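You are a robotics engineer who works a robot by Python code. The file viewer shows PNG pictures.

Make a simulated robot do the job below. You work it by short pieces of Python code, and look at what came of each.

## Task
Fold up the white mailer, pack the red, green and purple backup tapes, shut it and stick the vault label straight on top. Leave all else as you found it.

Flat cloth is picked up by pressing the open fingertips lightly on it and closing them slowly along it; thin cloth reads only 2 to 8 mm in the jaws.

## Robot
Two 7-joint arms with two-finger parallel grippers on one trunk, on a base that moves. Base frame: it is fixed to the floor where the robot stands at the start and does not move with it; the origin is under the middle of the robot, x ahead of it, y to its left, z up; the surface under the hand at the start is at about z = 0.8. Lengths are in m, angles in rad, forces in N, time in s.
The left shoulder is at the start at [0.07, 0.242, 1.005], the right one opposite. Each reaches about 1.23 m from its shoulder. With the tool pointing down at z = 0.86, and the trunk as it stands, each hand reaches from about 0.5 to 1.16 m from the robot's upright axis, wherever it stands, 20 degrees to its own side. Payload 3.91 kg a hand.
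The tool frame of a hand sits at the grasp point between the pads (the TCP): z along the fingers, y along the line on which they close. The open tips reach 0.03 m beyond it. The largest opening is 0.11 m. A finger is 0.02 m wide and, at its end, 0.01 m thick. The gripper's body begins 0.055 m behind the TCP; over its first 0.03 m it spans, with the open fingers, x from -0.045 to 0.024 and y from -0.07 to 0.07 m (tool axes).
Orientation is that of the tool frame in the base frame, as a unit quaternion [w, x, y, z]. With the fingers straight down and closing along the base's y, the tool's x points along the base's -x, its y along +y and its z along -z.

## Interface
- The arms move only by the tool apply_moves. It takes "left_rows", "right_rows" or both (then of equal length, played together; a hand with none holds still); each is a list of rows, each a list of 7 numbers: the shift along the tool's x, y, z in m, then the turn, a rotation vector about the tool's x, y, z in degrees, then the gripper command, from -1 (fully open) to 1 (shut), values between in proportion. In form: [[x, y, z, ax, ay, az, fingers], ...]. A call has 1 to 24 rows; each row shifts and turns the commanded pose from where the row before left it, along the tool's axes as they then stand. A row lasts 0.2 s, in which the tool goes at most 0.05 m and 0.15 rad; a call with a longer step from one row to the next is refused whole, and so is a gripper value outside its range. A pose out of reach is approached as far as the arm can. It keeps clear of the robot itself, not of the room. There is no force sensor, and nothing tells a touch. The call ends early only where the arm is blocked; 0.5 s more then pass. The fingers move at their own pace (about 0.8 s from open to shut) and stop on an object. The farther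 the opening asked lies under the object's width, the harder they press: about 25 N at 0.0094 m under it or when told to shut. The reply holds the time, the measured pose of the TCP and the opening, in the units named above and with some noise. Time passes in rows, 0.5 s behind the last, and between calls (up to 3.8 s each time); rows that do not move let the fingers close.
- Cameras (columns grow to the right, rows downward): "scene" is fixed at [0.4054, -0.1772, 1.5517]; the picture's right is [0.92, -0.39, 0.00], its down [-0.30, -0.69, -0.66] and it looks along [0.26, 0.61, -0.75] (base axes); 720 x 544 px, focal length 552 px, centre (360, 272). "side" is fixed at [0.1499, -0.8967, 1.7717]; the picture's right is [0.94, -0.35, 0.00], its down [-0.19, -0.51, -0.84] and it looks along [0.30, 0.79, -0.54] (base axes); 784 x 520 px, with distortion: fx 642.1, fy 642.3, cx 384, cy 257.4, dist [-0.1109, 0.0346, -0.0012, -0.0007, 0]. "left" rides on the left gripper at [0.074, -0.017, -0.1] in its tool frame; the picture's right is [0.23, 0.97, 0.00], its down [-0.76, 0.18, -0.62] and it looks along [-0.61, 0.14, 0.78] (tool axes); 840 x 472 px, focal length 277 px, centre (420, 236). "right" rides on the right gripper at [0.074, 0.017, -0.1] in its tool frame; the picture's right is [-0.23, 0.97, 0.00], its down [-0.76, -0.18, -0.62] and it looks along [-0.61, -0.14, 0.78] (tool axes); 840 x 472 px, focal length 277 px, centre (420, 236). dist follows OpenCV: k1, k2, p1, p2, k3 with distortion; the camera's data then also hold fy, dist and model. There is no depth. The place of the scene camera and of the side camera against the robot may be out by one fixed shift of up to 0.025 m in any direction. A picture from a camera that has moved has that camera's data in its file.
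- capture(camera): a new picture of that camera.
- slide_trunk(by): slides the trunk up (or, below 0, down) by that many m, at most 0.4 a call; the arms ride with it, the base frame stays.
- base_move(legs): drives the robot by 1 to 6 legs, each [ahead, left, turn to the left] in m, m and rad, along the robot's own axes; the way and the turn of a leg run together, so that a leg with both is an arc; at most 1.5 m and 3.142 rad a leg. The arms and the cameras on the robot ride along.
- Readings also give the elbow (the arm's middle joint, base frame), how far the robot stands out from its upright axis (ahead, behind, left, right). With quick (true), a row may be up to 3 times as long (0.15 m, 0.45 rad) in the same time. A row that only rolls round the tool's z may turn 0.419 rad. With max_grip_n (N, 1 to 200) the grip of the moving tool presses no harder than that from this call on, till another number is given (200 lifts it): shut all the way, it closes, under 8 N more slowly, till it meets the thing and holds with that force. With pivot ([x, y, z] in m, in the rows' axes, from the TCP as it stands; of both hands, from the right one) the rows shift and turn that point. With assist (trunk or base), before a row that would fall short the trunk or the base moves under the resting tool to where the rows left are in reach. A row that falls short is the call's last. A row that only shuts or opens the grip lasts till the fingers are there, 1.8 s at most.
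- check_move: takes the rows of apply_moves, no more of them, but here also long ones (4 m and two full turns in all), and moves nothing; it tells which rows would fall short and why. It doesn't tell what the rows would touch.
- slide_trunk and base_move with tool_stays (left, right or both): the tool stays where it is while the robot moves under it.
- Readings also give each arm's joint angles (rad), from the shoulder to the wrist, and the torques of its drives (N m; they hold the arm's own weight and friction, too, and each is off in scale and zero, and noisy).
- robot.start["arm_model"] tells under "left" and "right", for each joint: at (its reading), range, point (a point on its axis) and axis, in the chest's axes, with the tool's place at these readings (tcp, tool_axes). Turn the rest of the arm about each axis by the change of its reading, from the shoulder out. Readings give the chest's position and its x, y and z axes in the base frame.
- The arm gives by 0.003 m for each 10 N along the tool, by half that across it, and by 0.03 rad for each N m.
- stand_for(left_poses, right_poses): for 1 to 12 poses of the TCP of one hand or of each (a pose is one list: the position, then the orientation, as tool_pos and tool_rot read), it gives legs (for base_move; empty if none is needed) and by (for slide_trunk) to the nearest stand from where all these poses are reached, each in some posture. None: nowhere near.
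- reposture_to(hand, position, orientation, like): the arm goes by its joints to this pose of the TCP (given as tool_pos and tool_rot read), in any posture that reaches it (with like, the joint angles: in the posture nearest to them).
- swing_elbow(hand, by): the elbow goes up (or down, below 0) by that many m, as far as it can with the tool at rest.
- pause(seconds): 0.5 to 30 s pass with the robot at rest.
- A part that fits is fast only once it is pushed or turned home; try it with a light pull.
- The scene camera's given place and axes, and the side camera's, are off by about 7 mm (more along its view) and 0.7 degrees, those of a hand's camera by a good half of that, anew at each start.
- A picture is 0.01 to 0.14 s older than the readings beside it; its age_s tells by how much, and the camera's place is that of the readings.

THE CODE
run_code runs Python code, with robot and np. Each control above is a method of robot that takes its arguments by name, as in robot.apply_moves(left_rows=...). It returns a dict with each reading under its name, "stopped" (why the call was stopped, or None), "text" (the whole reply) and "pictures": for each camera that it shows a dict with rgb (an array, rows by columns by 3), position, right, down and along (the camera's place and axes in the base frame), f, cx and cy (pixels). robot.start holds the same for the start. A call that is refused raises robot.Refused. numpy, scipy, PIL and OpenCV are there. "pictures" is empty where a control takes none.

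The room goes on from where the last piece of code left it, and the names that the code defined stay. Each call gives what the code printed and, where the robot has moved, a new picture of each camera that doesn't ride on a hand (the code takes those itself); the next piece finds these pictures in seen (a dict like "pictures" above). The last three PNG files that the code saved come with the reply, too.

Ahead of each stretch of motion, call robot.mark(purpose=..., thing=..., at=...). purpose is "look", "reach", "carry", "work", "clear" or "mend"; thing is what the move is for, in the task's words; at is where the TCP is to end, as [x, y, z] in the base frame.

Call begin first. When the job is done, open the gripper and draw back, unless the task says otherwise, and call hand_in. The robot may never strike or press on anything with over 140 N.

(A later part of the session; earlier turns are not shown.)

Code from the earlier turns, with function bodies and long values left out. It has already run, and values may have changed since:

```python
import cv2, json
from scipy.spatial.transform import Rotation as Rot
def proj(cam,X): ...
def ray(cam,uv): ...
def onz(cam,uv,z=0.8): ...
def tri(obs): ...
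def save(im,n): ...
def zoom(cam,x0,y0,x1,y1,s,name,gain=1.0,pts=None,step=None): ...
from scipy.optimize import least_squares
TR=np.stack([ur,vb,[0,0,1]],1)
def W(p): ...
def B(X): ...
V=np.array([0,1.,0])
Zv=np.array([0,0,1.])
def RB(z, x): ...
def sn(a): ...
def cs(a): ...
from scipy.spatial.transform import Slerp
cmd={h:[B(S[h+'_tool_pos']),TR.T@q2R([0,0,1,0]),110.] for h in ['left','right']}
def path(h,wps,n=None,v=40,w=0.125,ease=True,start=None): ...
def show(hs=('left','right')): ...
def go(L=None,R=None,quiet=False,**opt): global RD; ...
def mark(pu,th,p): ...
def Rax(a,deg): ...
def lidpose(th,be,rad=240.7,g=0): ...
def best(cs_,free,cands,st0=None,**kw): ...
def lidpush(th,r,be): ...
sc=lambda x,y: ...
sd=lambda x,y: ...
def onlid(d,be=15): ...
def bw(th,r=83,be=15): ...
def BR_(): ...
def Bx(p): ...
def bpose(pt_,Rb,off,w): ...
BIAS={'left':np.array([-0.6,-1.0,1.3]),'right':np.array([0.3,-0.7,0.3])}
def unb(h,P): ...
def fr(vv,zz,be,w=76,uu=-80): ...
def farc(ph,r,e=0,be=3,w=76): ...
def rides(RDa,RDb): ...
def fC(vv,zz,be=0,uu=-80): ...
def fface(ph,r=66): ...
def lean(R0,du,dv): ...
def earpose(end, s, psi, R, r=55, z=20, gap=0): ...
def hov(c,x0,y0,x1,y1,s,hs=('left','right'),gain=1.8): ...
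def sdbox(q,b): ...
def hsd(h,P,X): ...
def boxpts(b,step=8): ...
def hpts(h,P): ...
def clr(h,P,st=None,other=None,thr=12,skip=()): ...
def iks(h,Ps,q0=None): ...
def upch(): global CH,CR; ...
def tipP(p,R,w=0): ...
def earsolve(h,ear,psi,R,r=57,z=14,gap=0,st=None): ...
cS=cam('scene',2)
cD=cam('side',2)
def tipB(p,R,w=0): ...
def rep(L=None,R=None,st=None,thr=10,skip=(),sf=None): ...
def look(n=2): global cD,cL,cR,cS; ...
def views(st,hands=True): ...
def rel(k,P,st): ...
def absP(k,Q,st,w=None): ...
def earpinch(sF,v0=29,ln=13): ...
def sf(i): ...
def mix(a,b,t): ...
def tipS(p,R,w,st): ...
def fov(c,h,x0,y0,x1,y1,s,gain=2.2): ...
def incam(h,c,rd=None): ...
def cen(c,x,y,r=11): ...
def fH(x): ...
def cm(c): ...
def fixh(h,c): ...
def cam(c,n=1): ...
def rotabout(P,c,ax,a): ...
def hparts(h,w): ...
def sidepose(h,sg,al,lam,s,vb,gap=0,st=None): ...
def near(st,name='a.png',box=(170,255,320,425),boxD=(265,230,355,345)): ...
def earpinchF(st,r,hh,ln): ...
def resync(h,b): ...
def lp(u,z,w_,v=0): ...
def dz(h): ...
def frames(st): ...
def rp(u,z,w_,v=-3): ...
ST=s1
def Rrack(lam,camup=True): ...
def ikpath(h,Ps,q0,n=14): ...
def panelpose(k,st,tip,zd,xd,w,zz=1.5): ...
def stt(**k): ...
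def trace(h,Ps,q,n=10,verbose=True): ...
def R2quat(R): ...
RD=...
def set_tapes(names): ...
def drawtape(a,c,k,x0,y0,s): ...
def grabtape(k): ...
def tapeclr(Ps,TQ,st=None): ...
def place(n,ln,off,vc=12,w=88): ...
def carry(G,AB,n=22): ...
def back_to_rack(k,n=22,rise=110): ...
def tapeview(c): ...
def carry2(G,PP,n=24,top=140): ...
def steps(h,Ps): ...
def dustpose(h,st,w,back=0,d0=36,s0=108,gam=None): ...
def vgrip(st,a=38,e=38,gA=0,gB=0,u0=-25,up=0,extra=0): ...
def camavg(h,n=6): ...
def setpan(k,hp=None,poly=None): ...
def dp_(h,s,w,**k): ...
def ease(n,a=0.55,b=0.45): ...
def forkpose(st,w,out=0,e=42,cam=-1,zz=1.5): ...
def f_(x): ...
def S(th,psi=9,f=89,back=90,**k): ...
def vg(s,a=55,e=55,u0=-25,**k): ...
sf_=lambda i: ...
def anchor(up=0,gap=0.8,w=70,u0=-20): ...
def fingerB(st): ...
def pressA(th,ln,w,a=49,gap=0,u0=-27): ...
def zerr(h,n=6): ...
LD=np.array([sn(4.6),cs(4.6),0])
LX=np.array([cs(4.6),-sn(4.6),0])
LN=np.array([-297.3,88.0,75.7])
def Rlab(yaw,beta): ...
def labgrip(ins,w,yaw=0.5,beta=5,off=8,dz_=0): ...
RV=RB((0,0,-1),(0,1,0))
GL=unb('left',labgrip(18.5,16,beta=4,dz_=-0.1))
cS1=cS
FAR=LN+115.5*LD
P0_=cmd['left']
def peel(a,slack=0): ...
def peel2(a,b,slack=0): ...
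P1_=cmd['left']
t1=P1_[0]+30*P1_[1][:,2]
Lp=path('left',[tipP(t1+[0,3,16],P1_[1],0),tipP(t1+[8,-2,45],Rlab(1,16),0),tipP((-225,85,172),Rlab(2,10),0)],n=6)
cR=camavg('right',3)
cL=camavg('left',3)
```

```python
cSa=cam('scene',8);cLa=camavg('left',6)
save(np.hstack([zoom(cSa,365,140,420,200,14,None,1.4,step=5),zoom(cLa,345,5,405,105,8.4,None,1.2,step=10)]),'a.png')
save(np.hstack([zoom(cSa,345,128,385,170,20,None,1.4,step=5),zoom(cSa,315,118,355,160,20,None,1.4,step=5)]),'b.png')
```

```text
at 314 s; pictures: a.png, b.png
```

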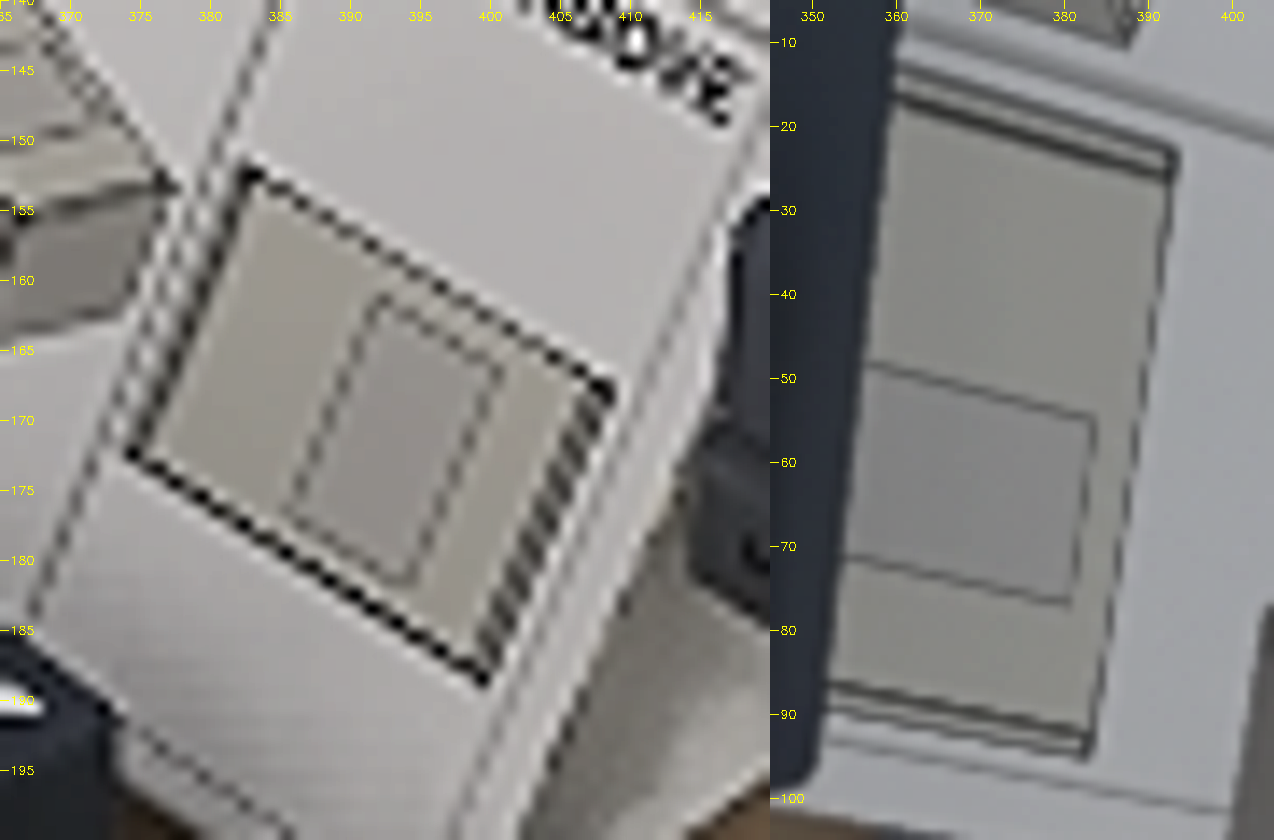

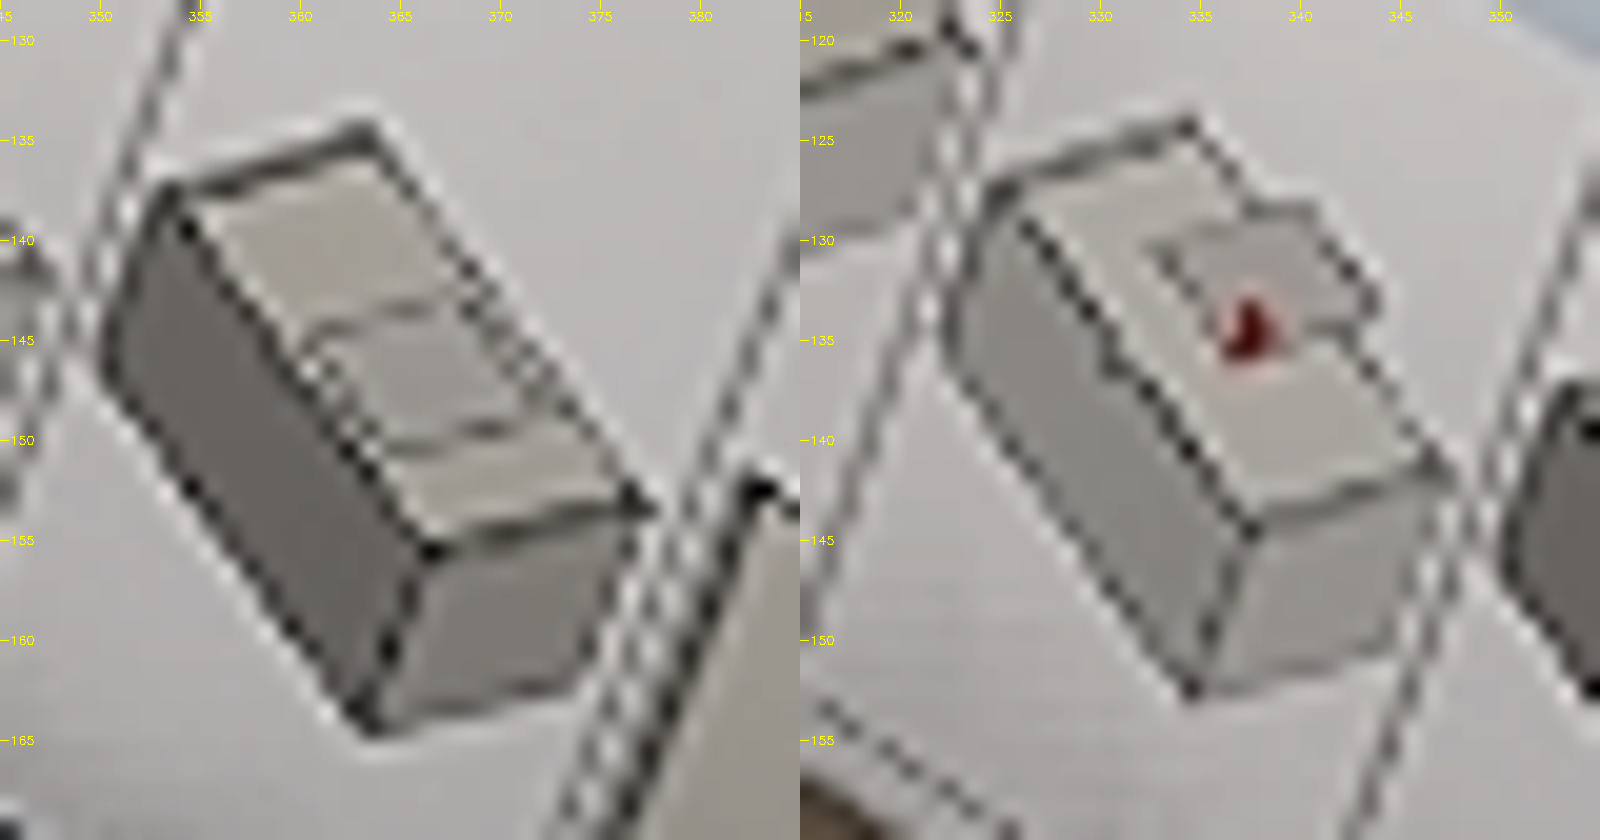

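```python
src=np.float32([(382.3,151.8),(409,167.5),(399.7,189),(373.8,172.3)]);dst=np.float32([(-121,79),(121,79),(121,-79),(-121,-79)])
Hm=cv2.getPerspectiveTransform(src,dst)
q=cv2.perspectiveTransform(np.float32([[(392,161),(401,166.5),(393.8,181.8),(385.2,176.3)]]),Hm)[0];print(q.round(1),q.mean(0))
# the same in the left hand picture, on the card's plane
XL,_=tri([(cLa,(393.6,22.5)),(cSa,(382.3,151.8))]);XR,_=tri([(cLa,(383,94.7)),(cSa,(409,167.5))]);print(B(XL).round(0),B(XR).round(0))
ex=(XR-XL)/np.linalg.norm(XR-XL)
def onplane(c,uv,p0,n): d=ray(c,uv);return c['position']+d*((p0-c['position'])@n)/(d@n)
best_=None
for tl in np.arange(0,40,0.5):
    ey=TR@np.array([0,sn(tl),cs(tl)]);ey-=ex*(ex@ey);ey/=np.linalg.norm(ey);n=np.cross(ex,ey)
    Q=np.array([onplane(cSa,uv,XL,n) for uv in src]);e_=abs((Q[3]-Q[0])@ex)+abs((Q[2]-Q[1])@ex)
    if best_ is None or e_<best_[0]: best_=(e_,tl,ey,n,Q)
e_,tl,ey,n,Q=best_;print('tilt',tl)
f2=lambda uv:np.array([(onplane(cLa,uv,XL,n)-XL)@ex,(onplane(cLa,uv,XL,n)-XL)@ey])
o0,o1=f2((393.6,22.5)),f2((383,94.7));k=242/(o1-o0)[0]
for uv in [(383.8,54.3),(380.7,76.8),(392.5,26.3),(383.3,92.5)]: print(((f2(uv)-(o0+o1)/2)*k).round(1))
# label shape
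tool=cLa['tool'];cRa=camavg('right',5)
def labpts(x,P=None):
    ox,oz,yw,a1,a2,Wd,Ln,oy=x;p,R=P or tool
    Rl_=R@Rax(V,yw);o=p+R@[ox,oy,oz];sg=Ln/3;pts=[o];d=0
    for a_ in (0,a1,a1+a2): pts.append(pts[-1]+Rl_@[0,-sg*sn(a_),sg*cs(a_)])
    return np.array([[q+Rl_@[s_*Wd/2,0,0] for s_ in (1,-1)] for q in pts])   # [station][left,right]
obsL=[(cRa,3,0,(77,233)),(cRa,3,1,(164.5,215.5)),(cRa,1,0,(112,322)),(cRa,1,1,(197,319)),(cRa,0,0,(147,360)),
(cSa,3,0,(339,170)),(cSa,3,1,(368,191)),(cSa,1,0,(308,170)),(cSa,1,1,(339.5,192)),(cSa,0,0,(290,176.7)),(cSa,0,1,(319.5,199.5)),
(cLa,3,0,(404,77)),(cLa,3,1,(387,177)),(cLa,1,0,(445,99)),(cLa,0,0,(452,110))]
def fl(x):
    Lq=labpts(x[:8]);o=[]
    for c,i,j,uv in obsL:
        sh=x[8:11] if c is cSa else x[11:14] if c is cRa else 0
        o.append(proj(c,W(Lq[i,j]+sh))-uv)
    return np.r_[np.concatenate(o),x[8:]/2,x[7]/0.5]
r_=least_squares(fl,[8,12,-5,25,3,77.5,115.5,0]+[0]*6,loss='soft_l1');print(r_.x.round(2));print(r_.fun[:30].round(1))
XLAB=r_.x[:8];print(labpts(XLAB).round(1))
```

```text
[[-19.   58. ]
 [ 62.5  57.2]
 [ 57.9 -59. ]
 [-21.6 -58.9]] [19.9433 -0.6564]
[-293.  314.   82.] [-222.  314.   83.]
tilt 31.5
[-18.1 -19.6]
[ 58.5 -20. ]
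[-109.3   -1.5]
[112.7  -0.6]
[  6.58  13.12  -5.57  42.81 -48.18  77.1  121.45  -0.07  -3.83  -1.2    0.93  -0.38   0.72   2.86]
[-0.4  0.2 -0.   0.4  0.4  3.2  0.2 -5.1 -0.  -1.   0.8  0.9  0.5  0.6  1.5 -0.1 -0.8 -0.2  0.1 -0.2 -0.5 -0.2  0.1  0.2 -0.6 -0.1 -0.4 -1.3  1.8
  0.6]
[[[-269.    70.6  172.9]
  [-192.1   66.2  174.5]]

 [[-266.6  110.4  165.8]
  [-189.7  106.   167.4]]

 [[-264.6  134.7  133.5]
  [-187.6  130.3  135.1]]

 [[-262.2  175.   130.1]
  [-185.2  170.6  131.7]]]
at 314 s; pictures: none, as the robot has not moved
```

```python
def labpts(x,P=None):
    ox,oz,yw,a1,L1,Wd,L2,oy=x;p,R=P or tool
    Rl_=R@Rax(V,yw);o=p+R@[ox,oy,oz];pts=[o,o+Rl_@[0,0,L1]]
    d=Rl_@[0,-sn(a1),cs(a1)];pts+=[pts[1]+d*L2/2,pts[1]+d*L2]
    return np.array([[q+Rl_@[s_*Wd/2,0,0] for s_ in (1,-1)] for q in pts])
r_=least_squares(fl,[8,12,-5,20,39,77.5,76,0]+[0]*6,loss='soft_l1');print(r_.x.round(2));print(r_.fun[:30].round(1))
XLAB=r_.x[:8].copy();Lq=labpts(XLAB);print(Lq.round(1))
wv=Lq[3,1]-Lq[3,0];print('label yaw',np.degrees(np.arctan2(wv[1],wv[0])),'roll',np.degrees(np.arcsin(wv[2]/np.linalg.norm(wv))))
LIDZ=93.6
def labpose(hfar,a1=None,beta=10,du=0,dv=0,dyaw=0):
    """hand pose that puts the label's far edge hfar over its place on the lid"""
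    x=XLAB.copy()
    if a1 is not None: x[3]=a1
    Rl_=Rax(Zv,ST['yaw']+dyaw)@RB((0,cs(beta),-sn(beta)),(-1,0,0));R_=Rl_@Rax(V,-x[2])
    far=labpts(x,(np.zeros(3),R_))[3].mean(0)
    return [Bx((20+du,57.2+dv,LIDZ+hfar))-far,R_,0]
BIAS['left']=np.array([0.5,0.2,-1.0])
HV=unb('left',labpose(13))
Lp=path('left',[(0.5*(cmd['left'][0]+HV[0])+[0,-5,10],None,0),HV],n=9)
for i,P_ in enumerate(Lp): P_[1]=Slerp([0,1],Rot.from_matrix([cmd['left'][1],HV[1]]))((i+1)/9).as_matrix()
rep(Lp,thr=30,skip=('label',));print([labpts(XLAB,(P_[0],P_[1]))[3].mean(0).round(0).tolist() for P_ in Lp])
```

```text
[ 6.58 13.12 -5.57 18.72 40.48 77.1  73.91 -0.07 -3.83 -1.2   0.93 -0.38  0.72  2.86]
[-0.4  0.2 -0.   0.4  0.4  3.2  0.2 -5.1 -0.  -1.   0.8  0.9  0.5  0.6  1.5 -0.1 -0.8 -0.2  0.1 -0.2 -0.5 -0.2  0.1  0.2 -0.6 -0.1 -0.4 -1.3  1.8
  0.6]
[[[-269.    70.6  172.9]
  [-192.1   66.2  174.5]]

 [[-266.6  110.4  165.8]
  [-189.7  106.   167.4]]

 [[-264.4  142.7  147.9]
  [-187.4  138.3  149.5]]

 [[-262.2  175.   130.1]
  [-185.2  170.6  131.7]]]
label yaw -3.2777759906804387 roll 1.183565452468617
0 L [-208.   82.  172.] w0 []
1 L [-177.   78.  172.] w0 []
2 L [-147.   74.  171.] w0 []
3 L [-116.   72.  170.] w0 []
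4 L [-86.  70. 168.] w0 []
5 L [-55.  69. 164.] w0 []
6 L [-25.  68. 158.] w0 []
7 L [  5.  67. 151.] w0 []
8 L [ 19.  67. 147.] w0 []
[[-207.0, 170.0, 132.0], [-177.0, 166.0, 132.0], [-147.0, 162.0, 131.0], [-117.0, 159.0, 130.0], [-87.0, 158.0, 129.0], [-57.0, 156.0, 125.0], [-27.0, 155.0, 119.0], [3.0, 155.0, 111.0], [16.0, 154.0, 108.0]]
at 314 s; pictures: none, as the robot has not moved
```

```python
HV=unb('left',labpose(16))
Lp=path('left',[(0.5*(cmd['left'][0]+HV[0])+[0,-5,10],None,0),HV],n=10)
for i,P_ in enumerate(Lp): P_[1]=Slerp([0,1],Rot.from_matrix([cmd['left'][1],HV[1]]))((i+1)/10).as_matrix()
mark('carry','vault label',HV[0]);go(Lp,quiet=True);show(('left',))
look(4);cR=camavg('right',5);cL=camavg('left',5);print((cL['tool'][0]-cmd['left'][0]).round(2))
def labover(c,x0,y0,x1,y1,s,gain=1.2,x=None):
    a=zoom(c,x0,y0,x1,y1,s,None,gain,step=10);Lq=labpts(XLAB if x is None else x,cL['tool'])
    Q=np.r_[Lq[:,0],Lq[::-1,1]];cv2.polylines(a,[((proj(c,W(Q))-[x0,y0])*s).round().astype(np.int32)],True,(255,0,0),1)
    T_=np.array([Bx((20+a_,-0.6+b_,LIDZ)) for a_,b_ in ((-38.7,-57.5),(38.7,-57.5),(38.7,57.5),(-38.7,57.5))]);cv2.polylines(a,[((proj(c,W(T_))-[x0,y0])*s).round().astype(np.int32)],True,(0,160,0),1)
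    T_=np.array([Bx((a_,b_,LIDZ)) for a_,b_ in ((-109.5,-74),(109.5,-74),(109.5,78.5),(-109.5,78.5))]);cv2.polylines(a,[((proj(c,W(T_))-[x0,y0])*s).round().astype(np.int32)],True,(0,0,255),1)
    return a
save(labover(cS,320,210,530,410,5),'a.png');save(labover(cR,250,50,630,330,4),'b.png');save(labover(cL,320,0,520,260,3.5),'c.png')
```

```text
left at [ 19.6  38.7 152.7] err [-1.02  1.41 -2.68] rot err [-0.11  0.02 -0.28] w 0.5 q [ 1.93  0.39 -1.96  2.13  0.37 -1.64  0.38] elbow [-437. -166.  372.]
[ 1.32  0.32 -2.43]
at 317 s; pictures: scene, side, a.png, b.png, c.png
```

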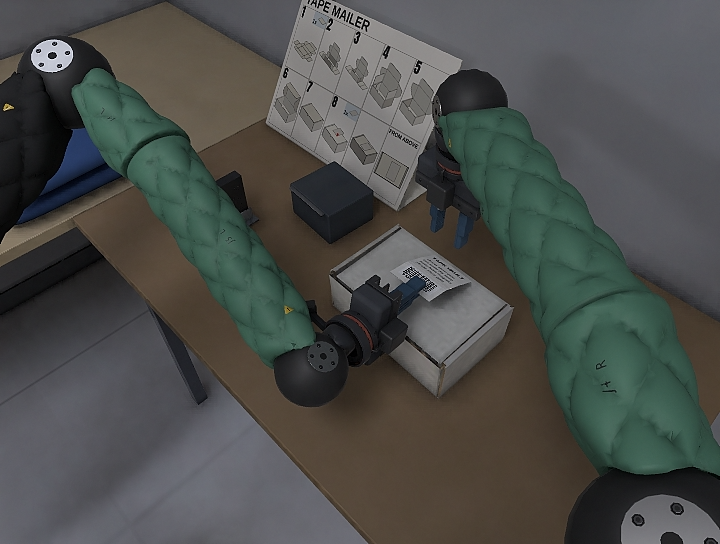

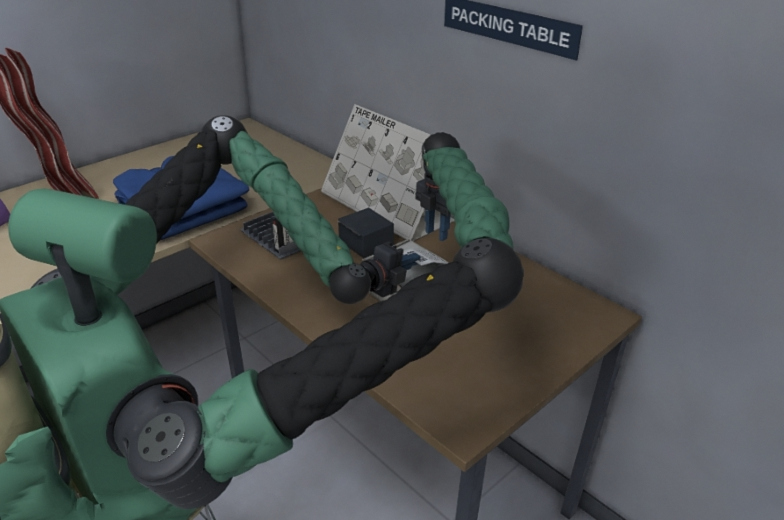

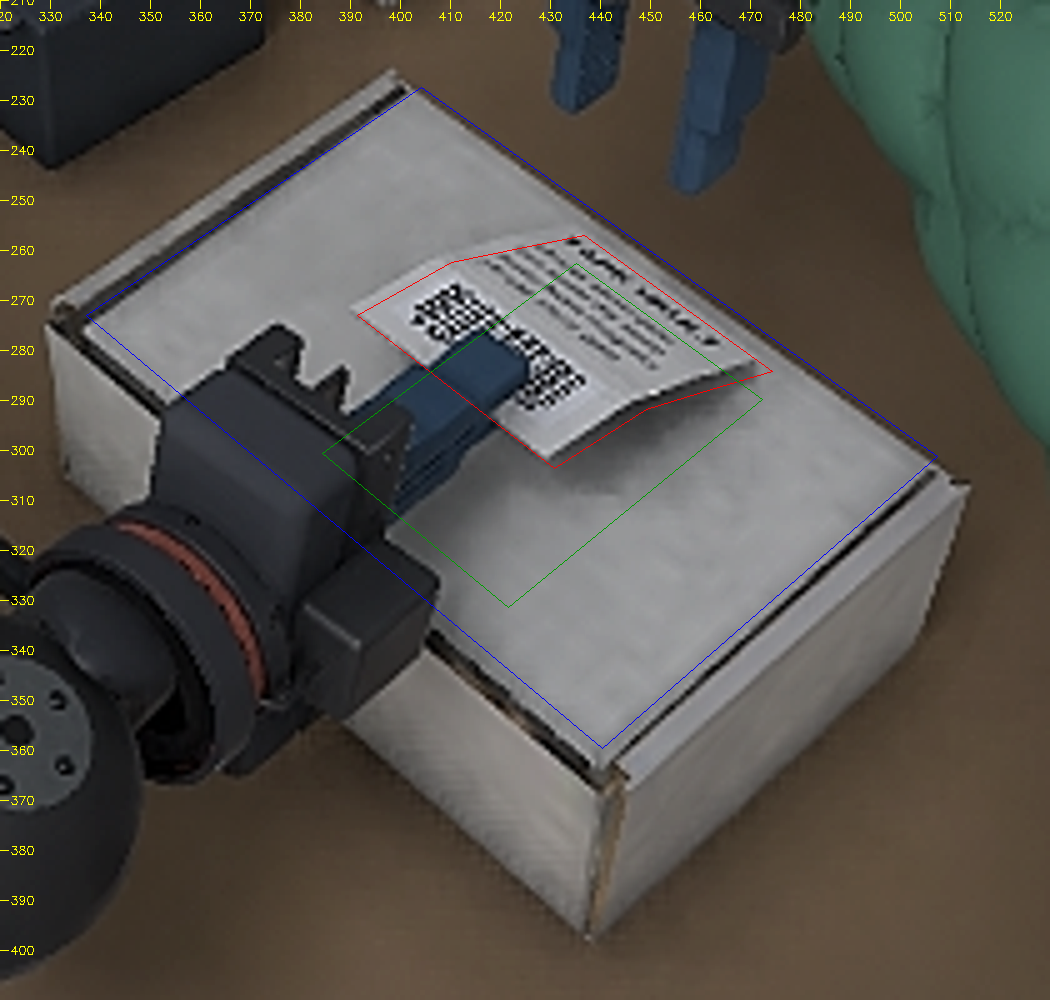

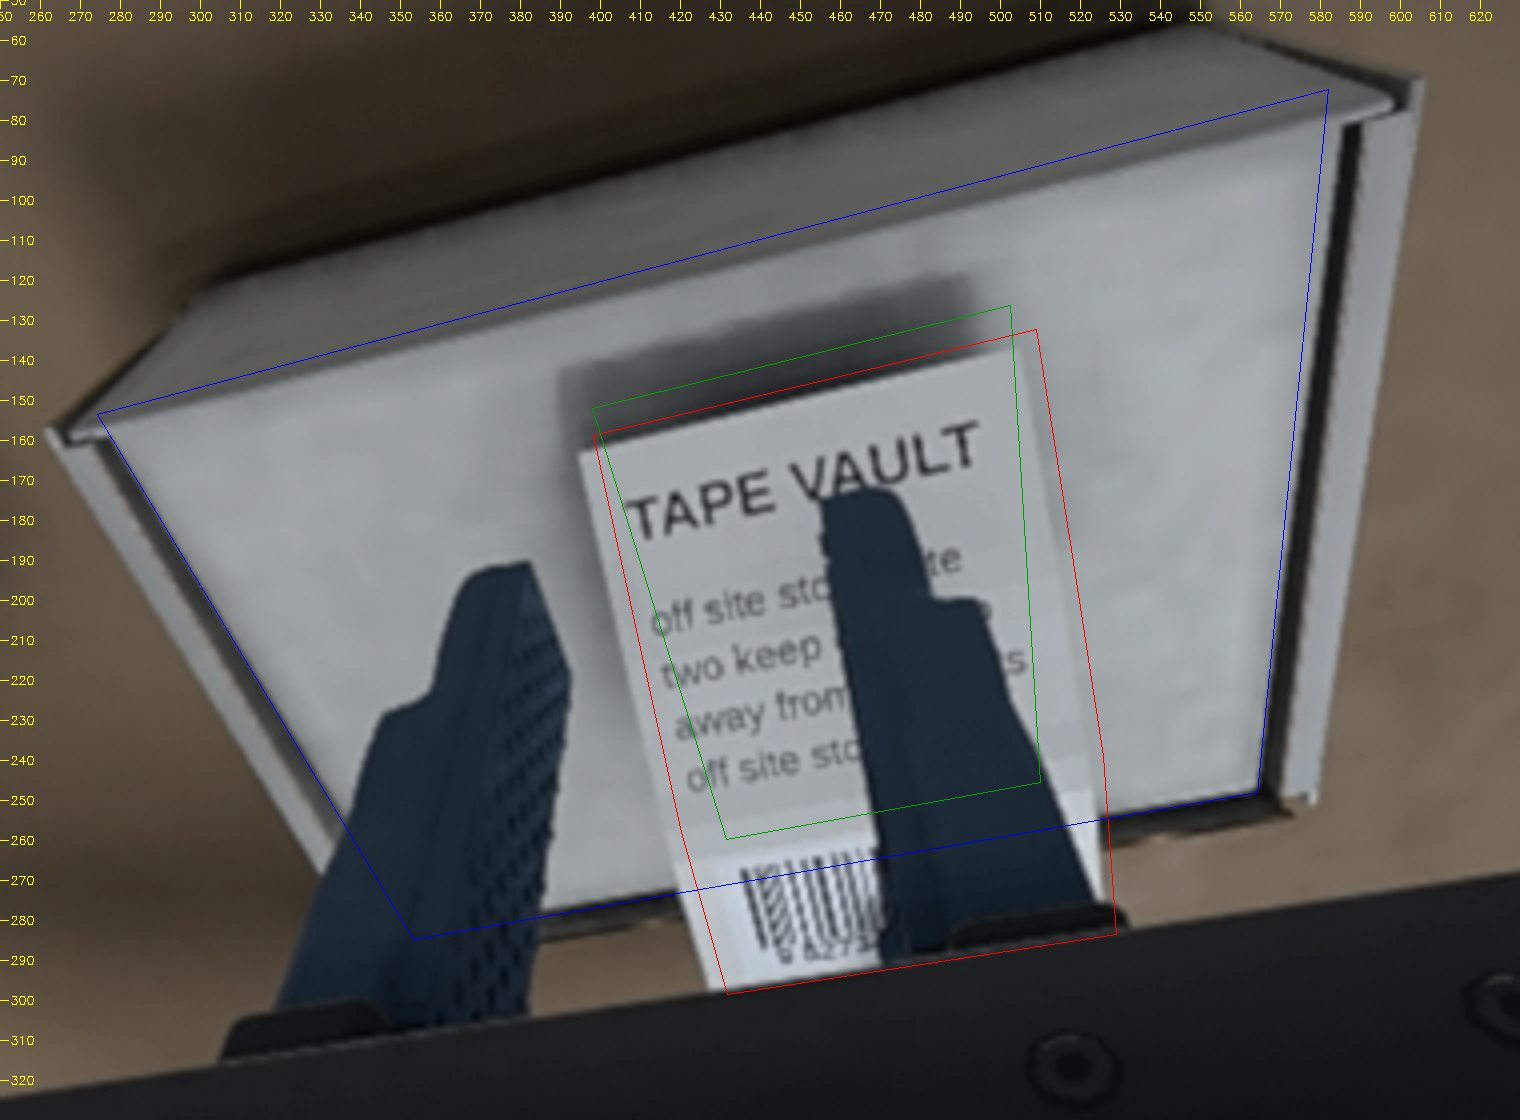

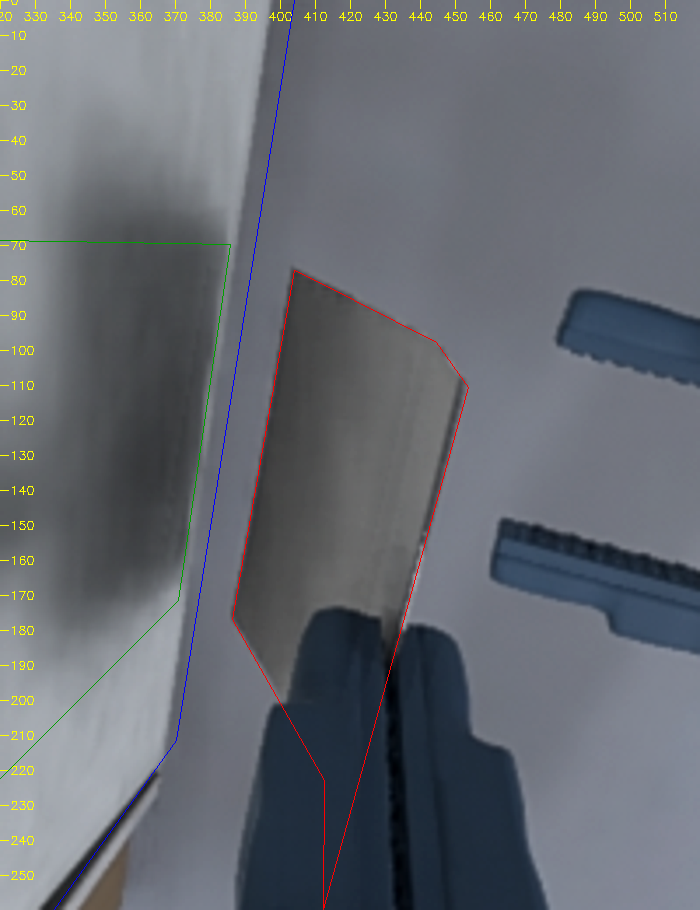

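```python
bz=lambda c,uv,z_:B(onz(c,uv,0.8+z_/1000))
LBk=bz(cR,(276,159.5),93.3);RBk=bz(cR,(585.5,81),93.3);RFr=bz(cR,(565.5,248.5),92)
zf=labpts(XLAB,cL['tool'])[3].mean(0)[2]
FLp=bz(cR,(394.7,162.7),zf);FRp=bz(cR,(504,137.2),zf)
ya=lambda a,b:np.degrees(np.arctan2(*(b-a)[1::-1]))
print(LBk.round(1),RBk.round(1),RFr.round(1),'lid yaw',ya(LBk,RBk),ya(RFr,RBk)-90,'label yaw',ya(FLp,FRp),'w',np.linalg.norm(FRp-FLp),np.linalg.norm(RBk-LBk))
print('far edge rel. lid back edge',BR_().T@((FLp+FRp)/2-(LBk+RBk)/2))
LIDZ=93.0;BIAS['left']=np.array([1.2,0.3,-2.2])
seqL=[labpose(8,du=3.3),labpose(1,du=3.3),labpose(0,14,du=3.3),labpose(0,7,du=3.3),labpose(0,1,du=3.3),labpose(0,-2.5,du=3.3)]
Lp=[unb('left',P_) for P_ in seqL]
BIAS['right']=np.array([-0.4,-0.4,1.2])
def dab(u_,v_,z_,w=36): return unb('right',tipB((u_,v_,z_),RV,w))
Rp=path('right',[dab(21.5,41,128)],n=6)
rep(Lp,Rp,thr=15,skip=('label',))
```

```text
[-113.9  174.9   93.3] [109.4 167.4  93.3] [104.2  18.4  92. ] lid yaw -1.925312501688322 -1.9921588330695528 label yaw -2.0084728368632514 w 76.98831263785401 223.41553358882894
far edge rel. lid back edge [ 17.1122 -18.3639  14.4271]
0 L [ 21.  67. 143.] w0 [] | R [ -1. 154. 160.] w36 []
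1 L [ 21.  67. 136.] w0 [] | R [  3. 151. 152.] w36 []
2 L [ 21.  64. 129.] w0 [] | R [  8. 147. 145.] w36 []
3 L [ 21.  61. 121.] w0 [] | R [ 12. 144. 138.] w36 []
4 L [ 21.  59. 113.] w0 ['front/fin- 14.1', 'lid/tip- 10.0', 'tuck/fin- 10.8'] | R [ 16. 140. 130.] w36 []
5 L [ 21.  58. 109.] w0 ['front/fin- 9.6', 'lid/tip- 5.5', 'tuck/fin- 6.3'] | R [ 18. 139. 127.] w36 []
at 317 s; pictures: none, as the robot has not moved
```

```python
Rp=path('right',[dab(20.5,38,122)],n=6)
mark('carry','vault label',Lp[-1][0]);go(Lp,Rp)
look(4);cR=camavg('right',4);cL=camavg('left',4);print((cL['tool'][0]-cmd['left'][0]).round(2),(cR['tool'][0]-cmd['right'][0]).round(2))
xx=XLAB.copy();xx[3]=-2.5
save(labover(cS,320,210,530,410,4.5,x=xx),'a.png');save(labover(cR,200,50,700,330,3,x=xx),'b.png');save(labover(cL,340,0,540,260,3.5,x=xx),'c.png')
```

```text
t 318.7
left at [ 22.6  30.2 113.2] err [-0.39  1.49 -0.9 ] rot err [-0.11  0.02 -0.28] w 0.5 q [ 1.88  0.38 -2.    2.14  0.31 -1.67  0.42] elbow [-427. -151.  347.]
right at [ 15.4 135.7 150.8] err [-1.59 -0.09 -0.  ] rot err [ 0.04 -0.36 -0.48] w 36.1 q [ 1.95  0.42 -1.86  1.5  -1.23  1.48  1.04] elbow [ 412. -172.  382.]
[ 1.03  0.54 -2.51] [-0.39  0.84 -0.26]
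at 319 s; pictures: scene, side, a.png, b.png, c.png
```

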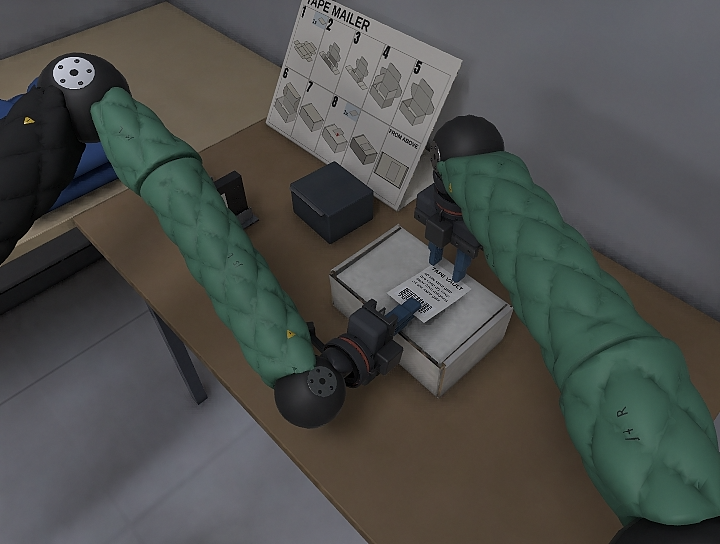

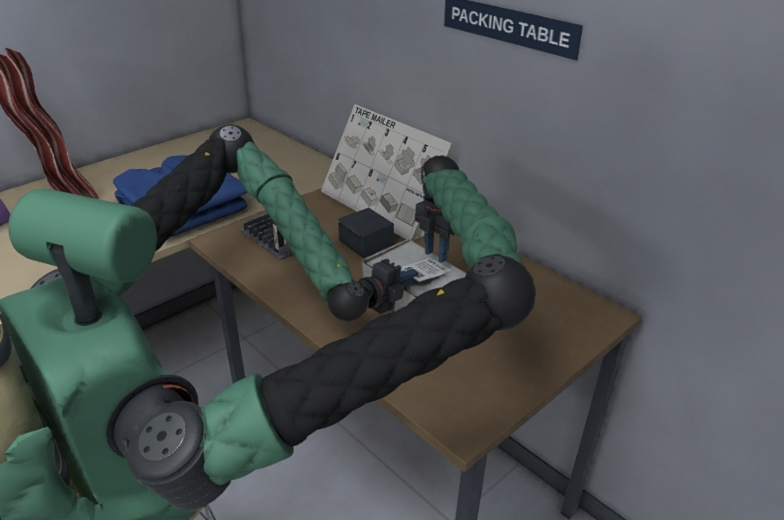

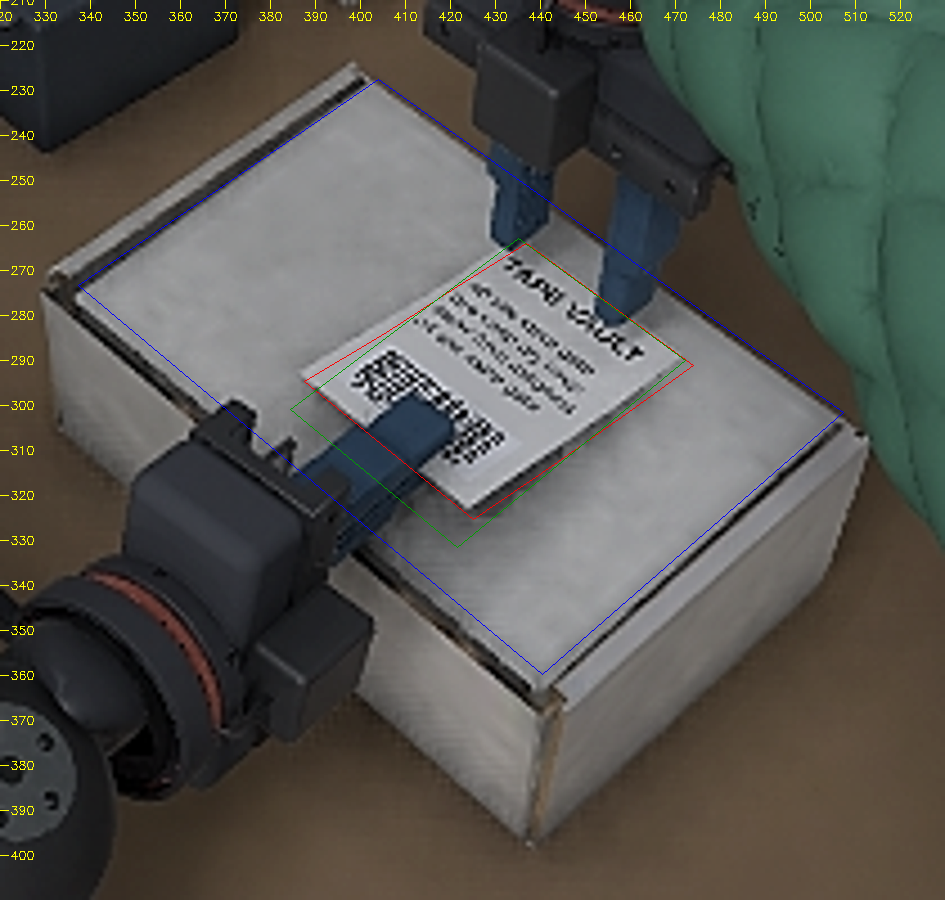

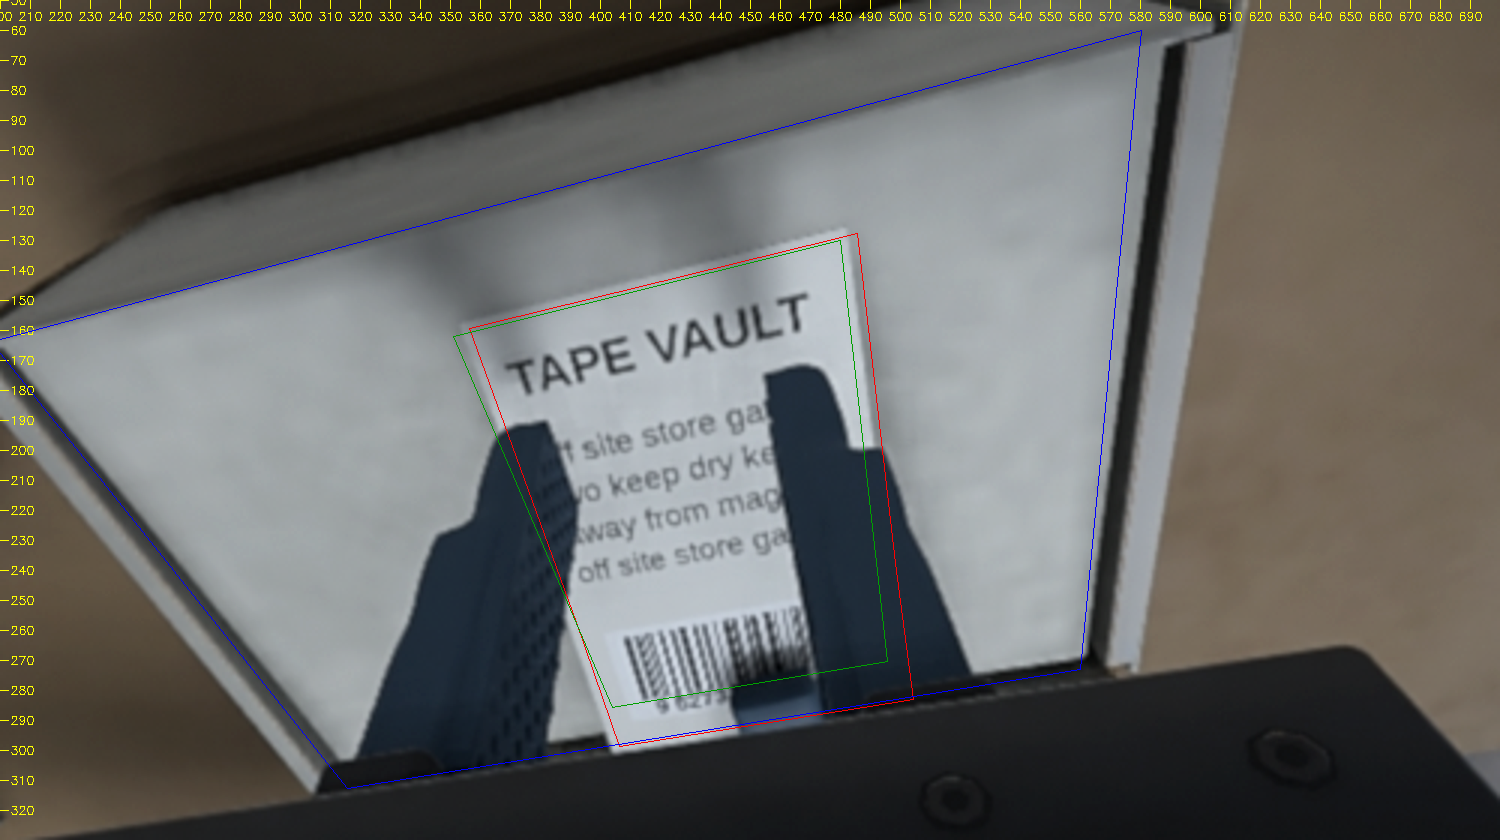

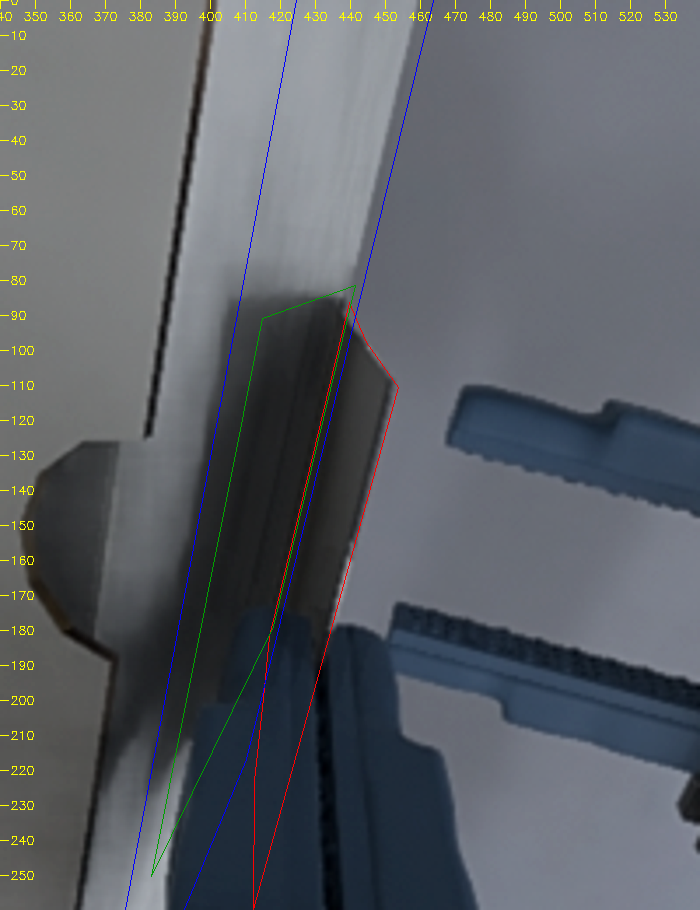

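```python
BIAS['right']=np.array([-0.4,0.5,0.0])
lidz=lambda v_:93.3-(77-v_)*6.8/150
D1=dab(20.5,38,lidz(38)-1.7-2.3)
Rp=[dab(20.5,38,108),dab(20.5,38,96),dab(20.5,38,90.5),D1]
P0_=cmd['left'];Lp=[[P0_[0]+np.array([0,0,-3.2])*t,P0_[1],0] for t in (0.3,0.7,1,1)]
tq0=np.array(RD['right_joint torques'])
mark('work','vault label',D1[0]);go(Lp,Rp)
look(4);cR=camavg('right',5);cL=camavg('left',4);print((cL['tool'][0]-cmd['left'][0]).round(2),(cR['tool'][0]-cmd['right'][0]).round(2),(np.array(RD['right_joint torques'])-tq0).round(1))
save(zoom(cS,350,230,510,370,6,None,1.3),'a.png');save(np.hstack([zoom(cR,300,80,560,330,3.5,None,1.2),zoom(cL,350,0,510,250,3.5,None,1.3)]),'b.png')
```

```text
t 319.7
left at [ 23.5  29.6 110.9] err [ 0.47  0.94 -0.  ] rot err [-0.05  0.08 -0.11] w 0.5 q [ 1.88  0.38 -2.    2.14  0.31 -1.67  0.42] elbow [-424. -152.  345.]
right at [ 17.9 134.7 121.5] err [ 0.93 -0.17  3.97] rot err [ 0.11 -0.02 -0.48] w 35.8 q [ 1.92  0.43 -1.87  1.51 -1.25  1.44  1.05] elbow [ 419. -171.  371.]
[ 0.08  1.88 -1.73] [ 0.7  -0.18  4.1 ] [-6.6 -1.2 -3.5 -0.  -0.6 -0.5  0. ]
at 320 s; pictures: scene, side, a.png, b.png
```

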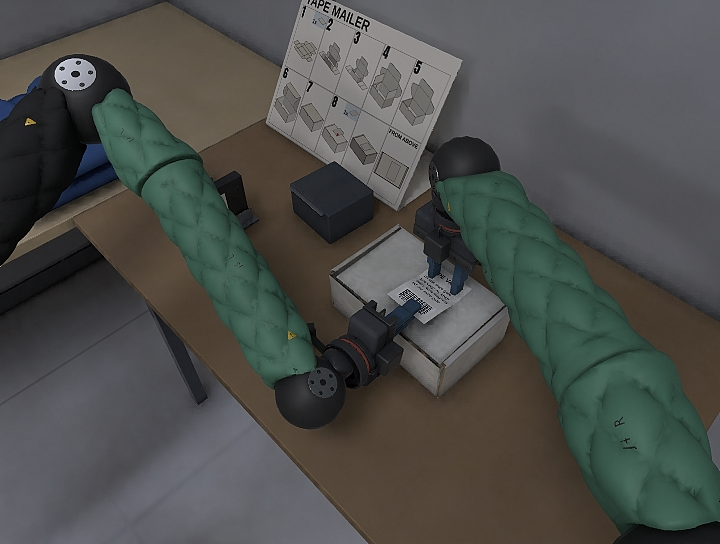

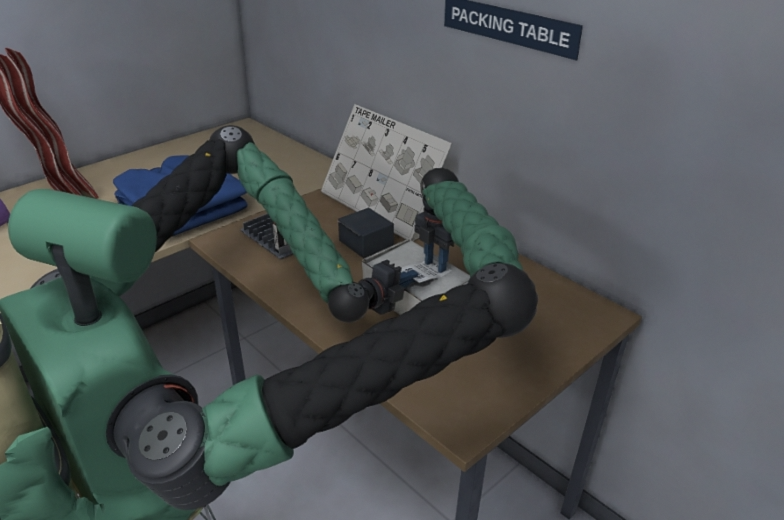

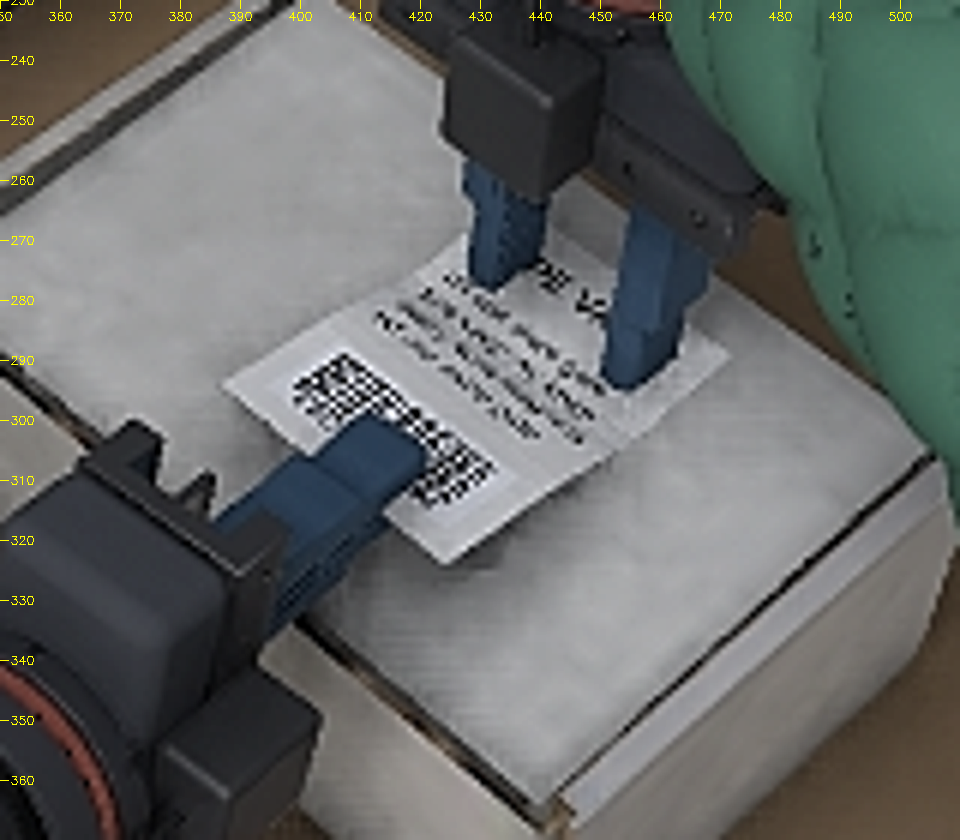

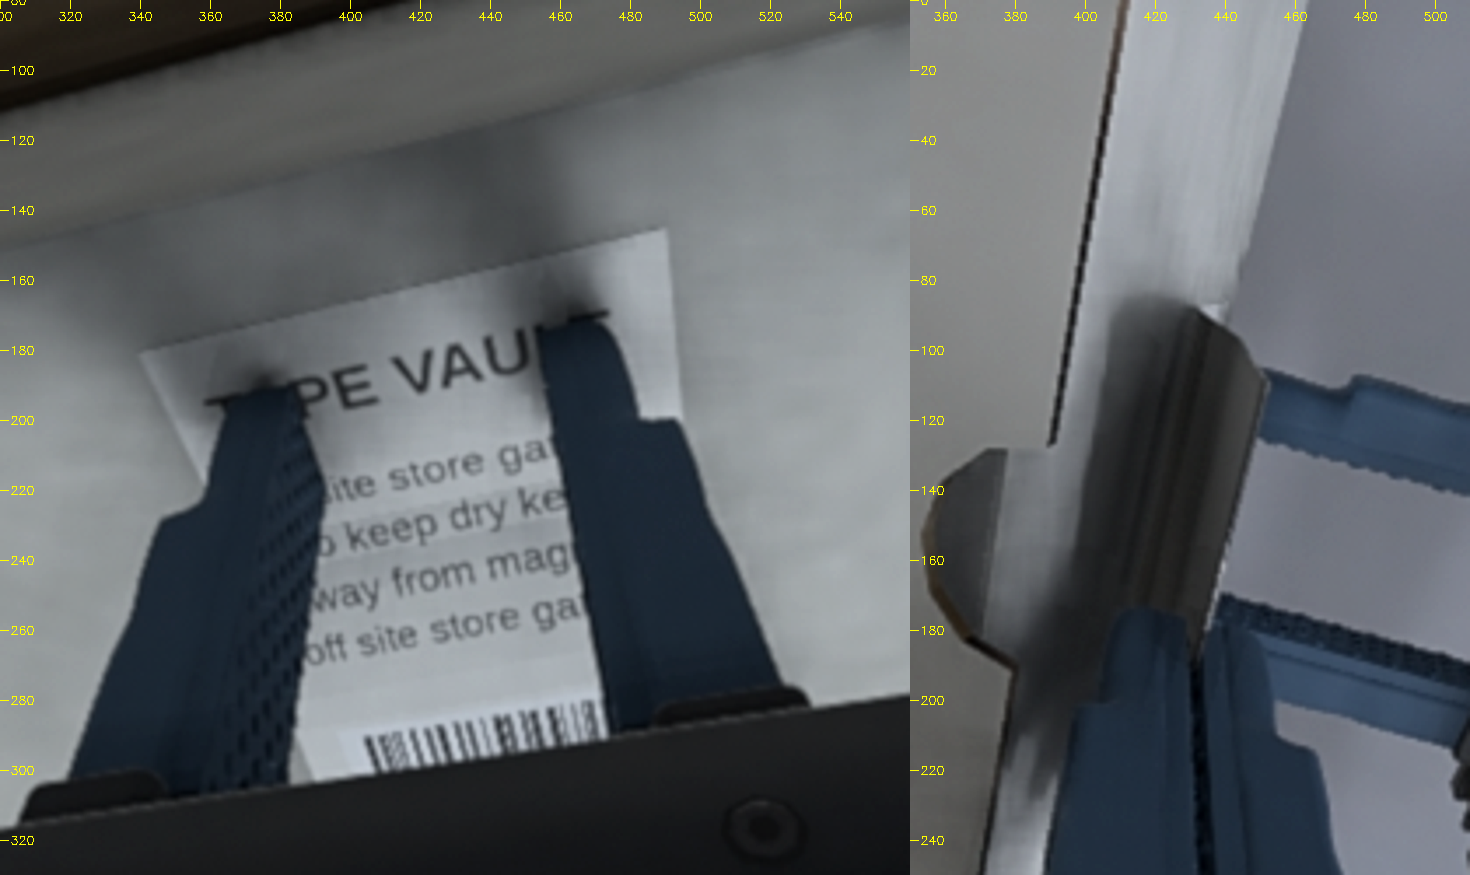

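```python
P0_=cmd['left'];zt=P0_[1][:,2]
o=[P0_[0]+[0,0,2.5],P0_[1],8]
Lp=[o,o]+path('left',[(o[0]-28*zt+[0,0,-3],o[1],8),(o[0]-75*zt+[0,0,-3],o[1],12)],n=5,start=o)
rep(Lp,thr=8,skip=('label',))
mark('clear','vault label',Lp[-1][0]);go(Lp)
look(4);cR=camavg('right',3);cL=camavg('left',3)
save(zoom(cS,350,230,510,370,6,None,1.3),'a.png');save(np.hstack([zoom(cR,300,80,560,330,3.5,None,1.2),zoom(cL,350,0,510,250,3.5,None,1.3)]),'b.png')
```

```text
0 L [ 21.  58. 108.] w8 ['front/fin- 4.9', 'lid/tip- 0.8', 'tuck/fin- 1.6']
1 L [ 21.  58. 108.] w8 ['front/fin- 4.9', 'lid/tip- 0.8', 'tuck/fin- 1.6']
2 L [ 22.  48. 109.] w8 ['front/fin- 4.0', 'lid/tip- 1.5', 'tuck/tip- 4.8']
3 L [ 23.  29. 110.] w8 ['front/tip- 6.3', 'lid/tip- 2.8', 'tuck/tip- 3.0']
4 L [ 24.  11. 113.] w10 []
5 L [ 26.  -7. 116.] w11 []
6 L [ 26. -16. 118.] w12 []
t 321.6
left at [ 28.1 -44.5 124.2] err [-0.08  0.46  0.83] rot err [-0.15  0.13  0.22] w 11.6 q [ 1.89  0.35 -1.96  2.27  0.36 -1.82  0.45] elbow [-410. -148.  355.]
right at [ 17.9 135.  121.5] err [0.91 0.05 3.97] rot err [ 0.11 -0.02 -0.48] w 35.8 q [ 1.92  0.43 -1.87  1.51 -1.25  1.44  1.05] elbow [ 417. -165.  370.]
at 322 s; pictures: scene, side, a.png, b.png
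```

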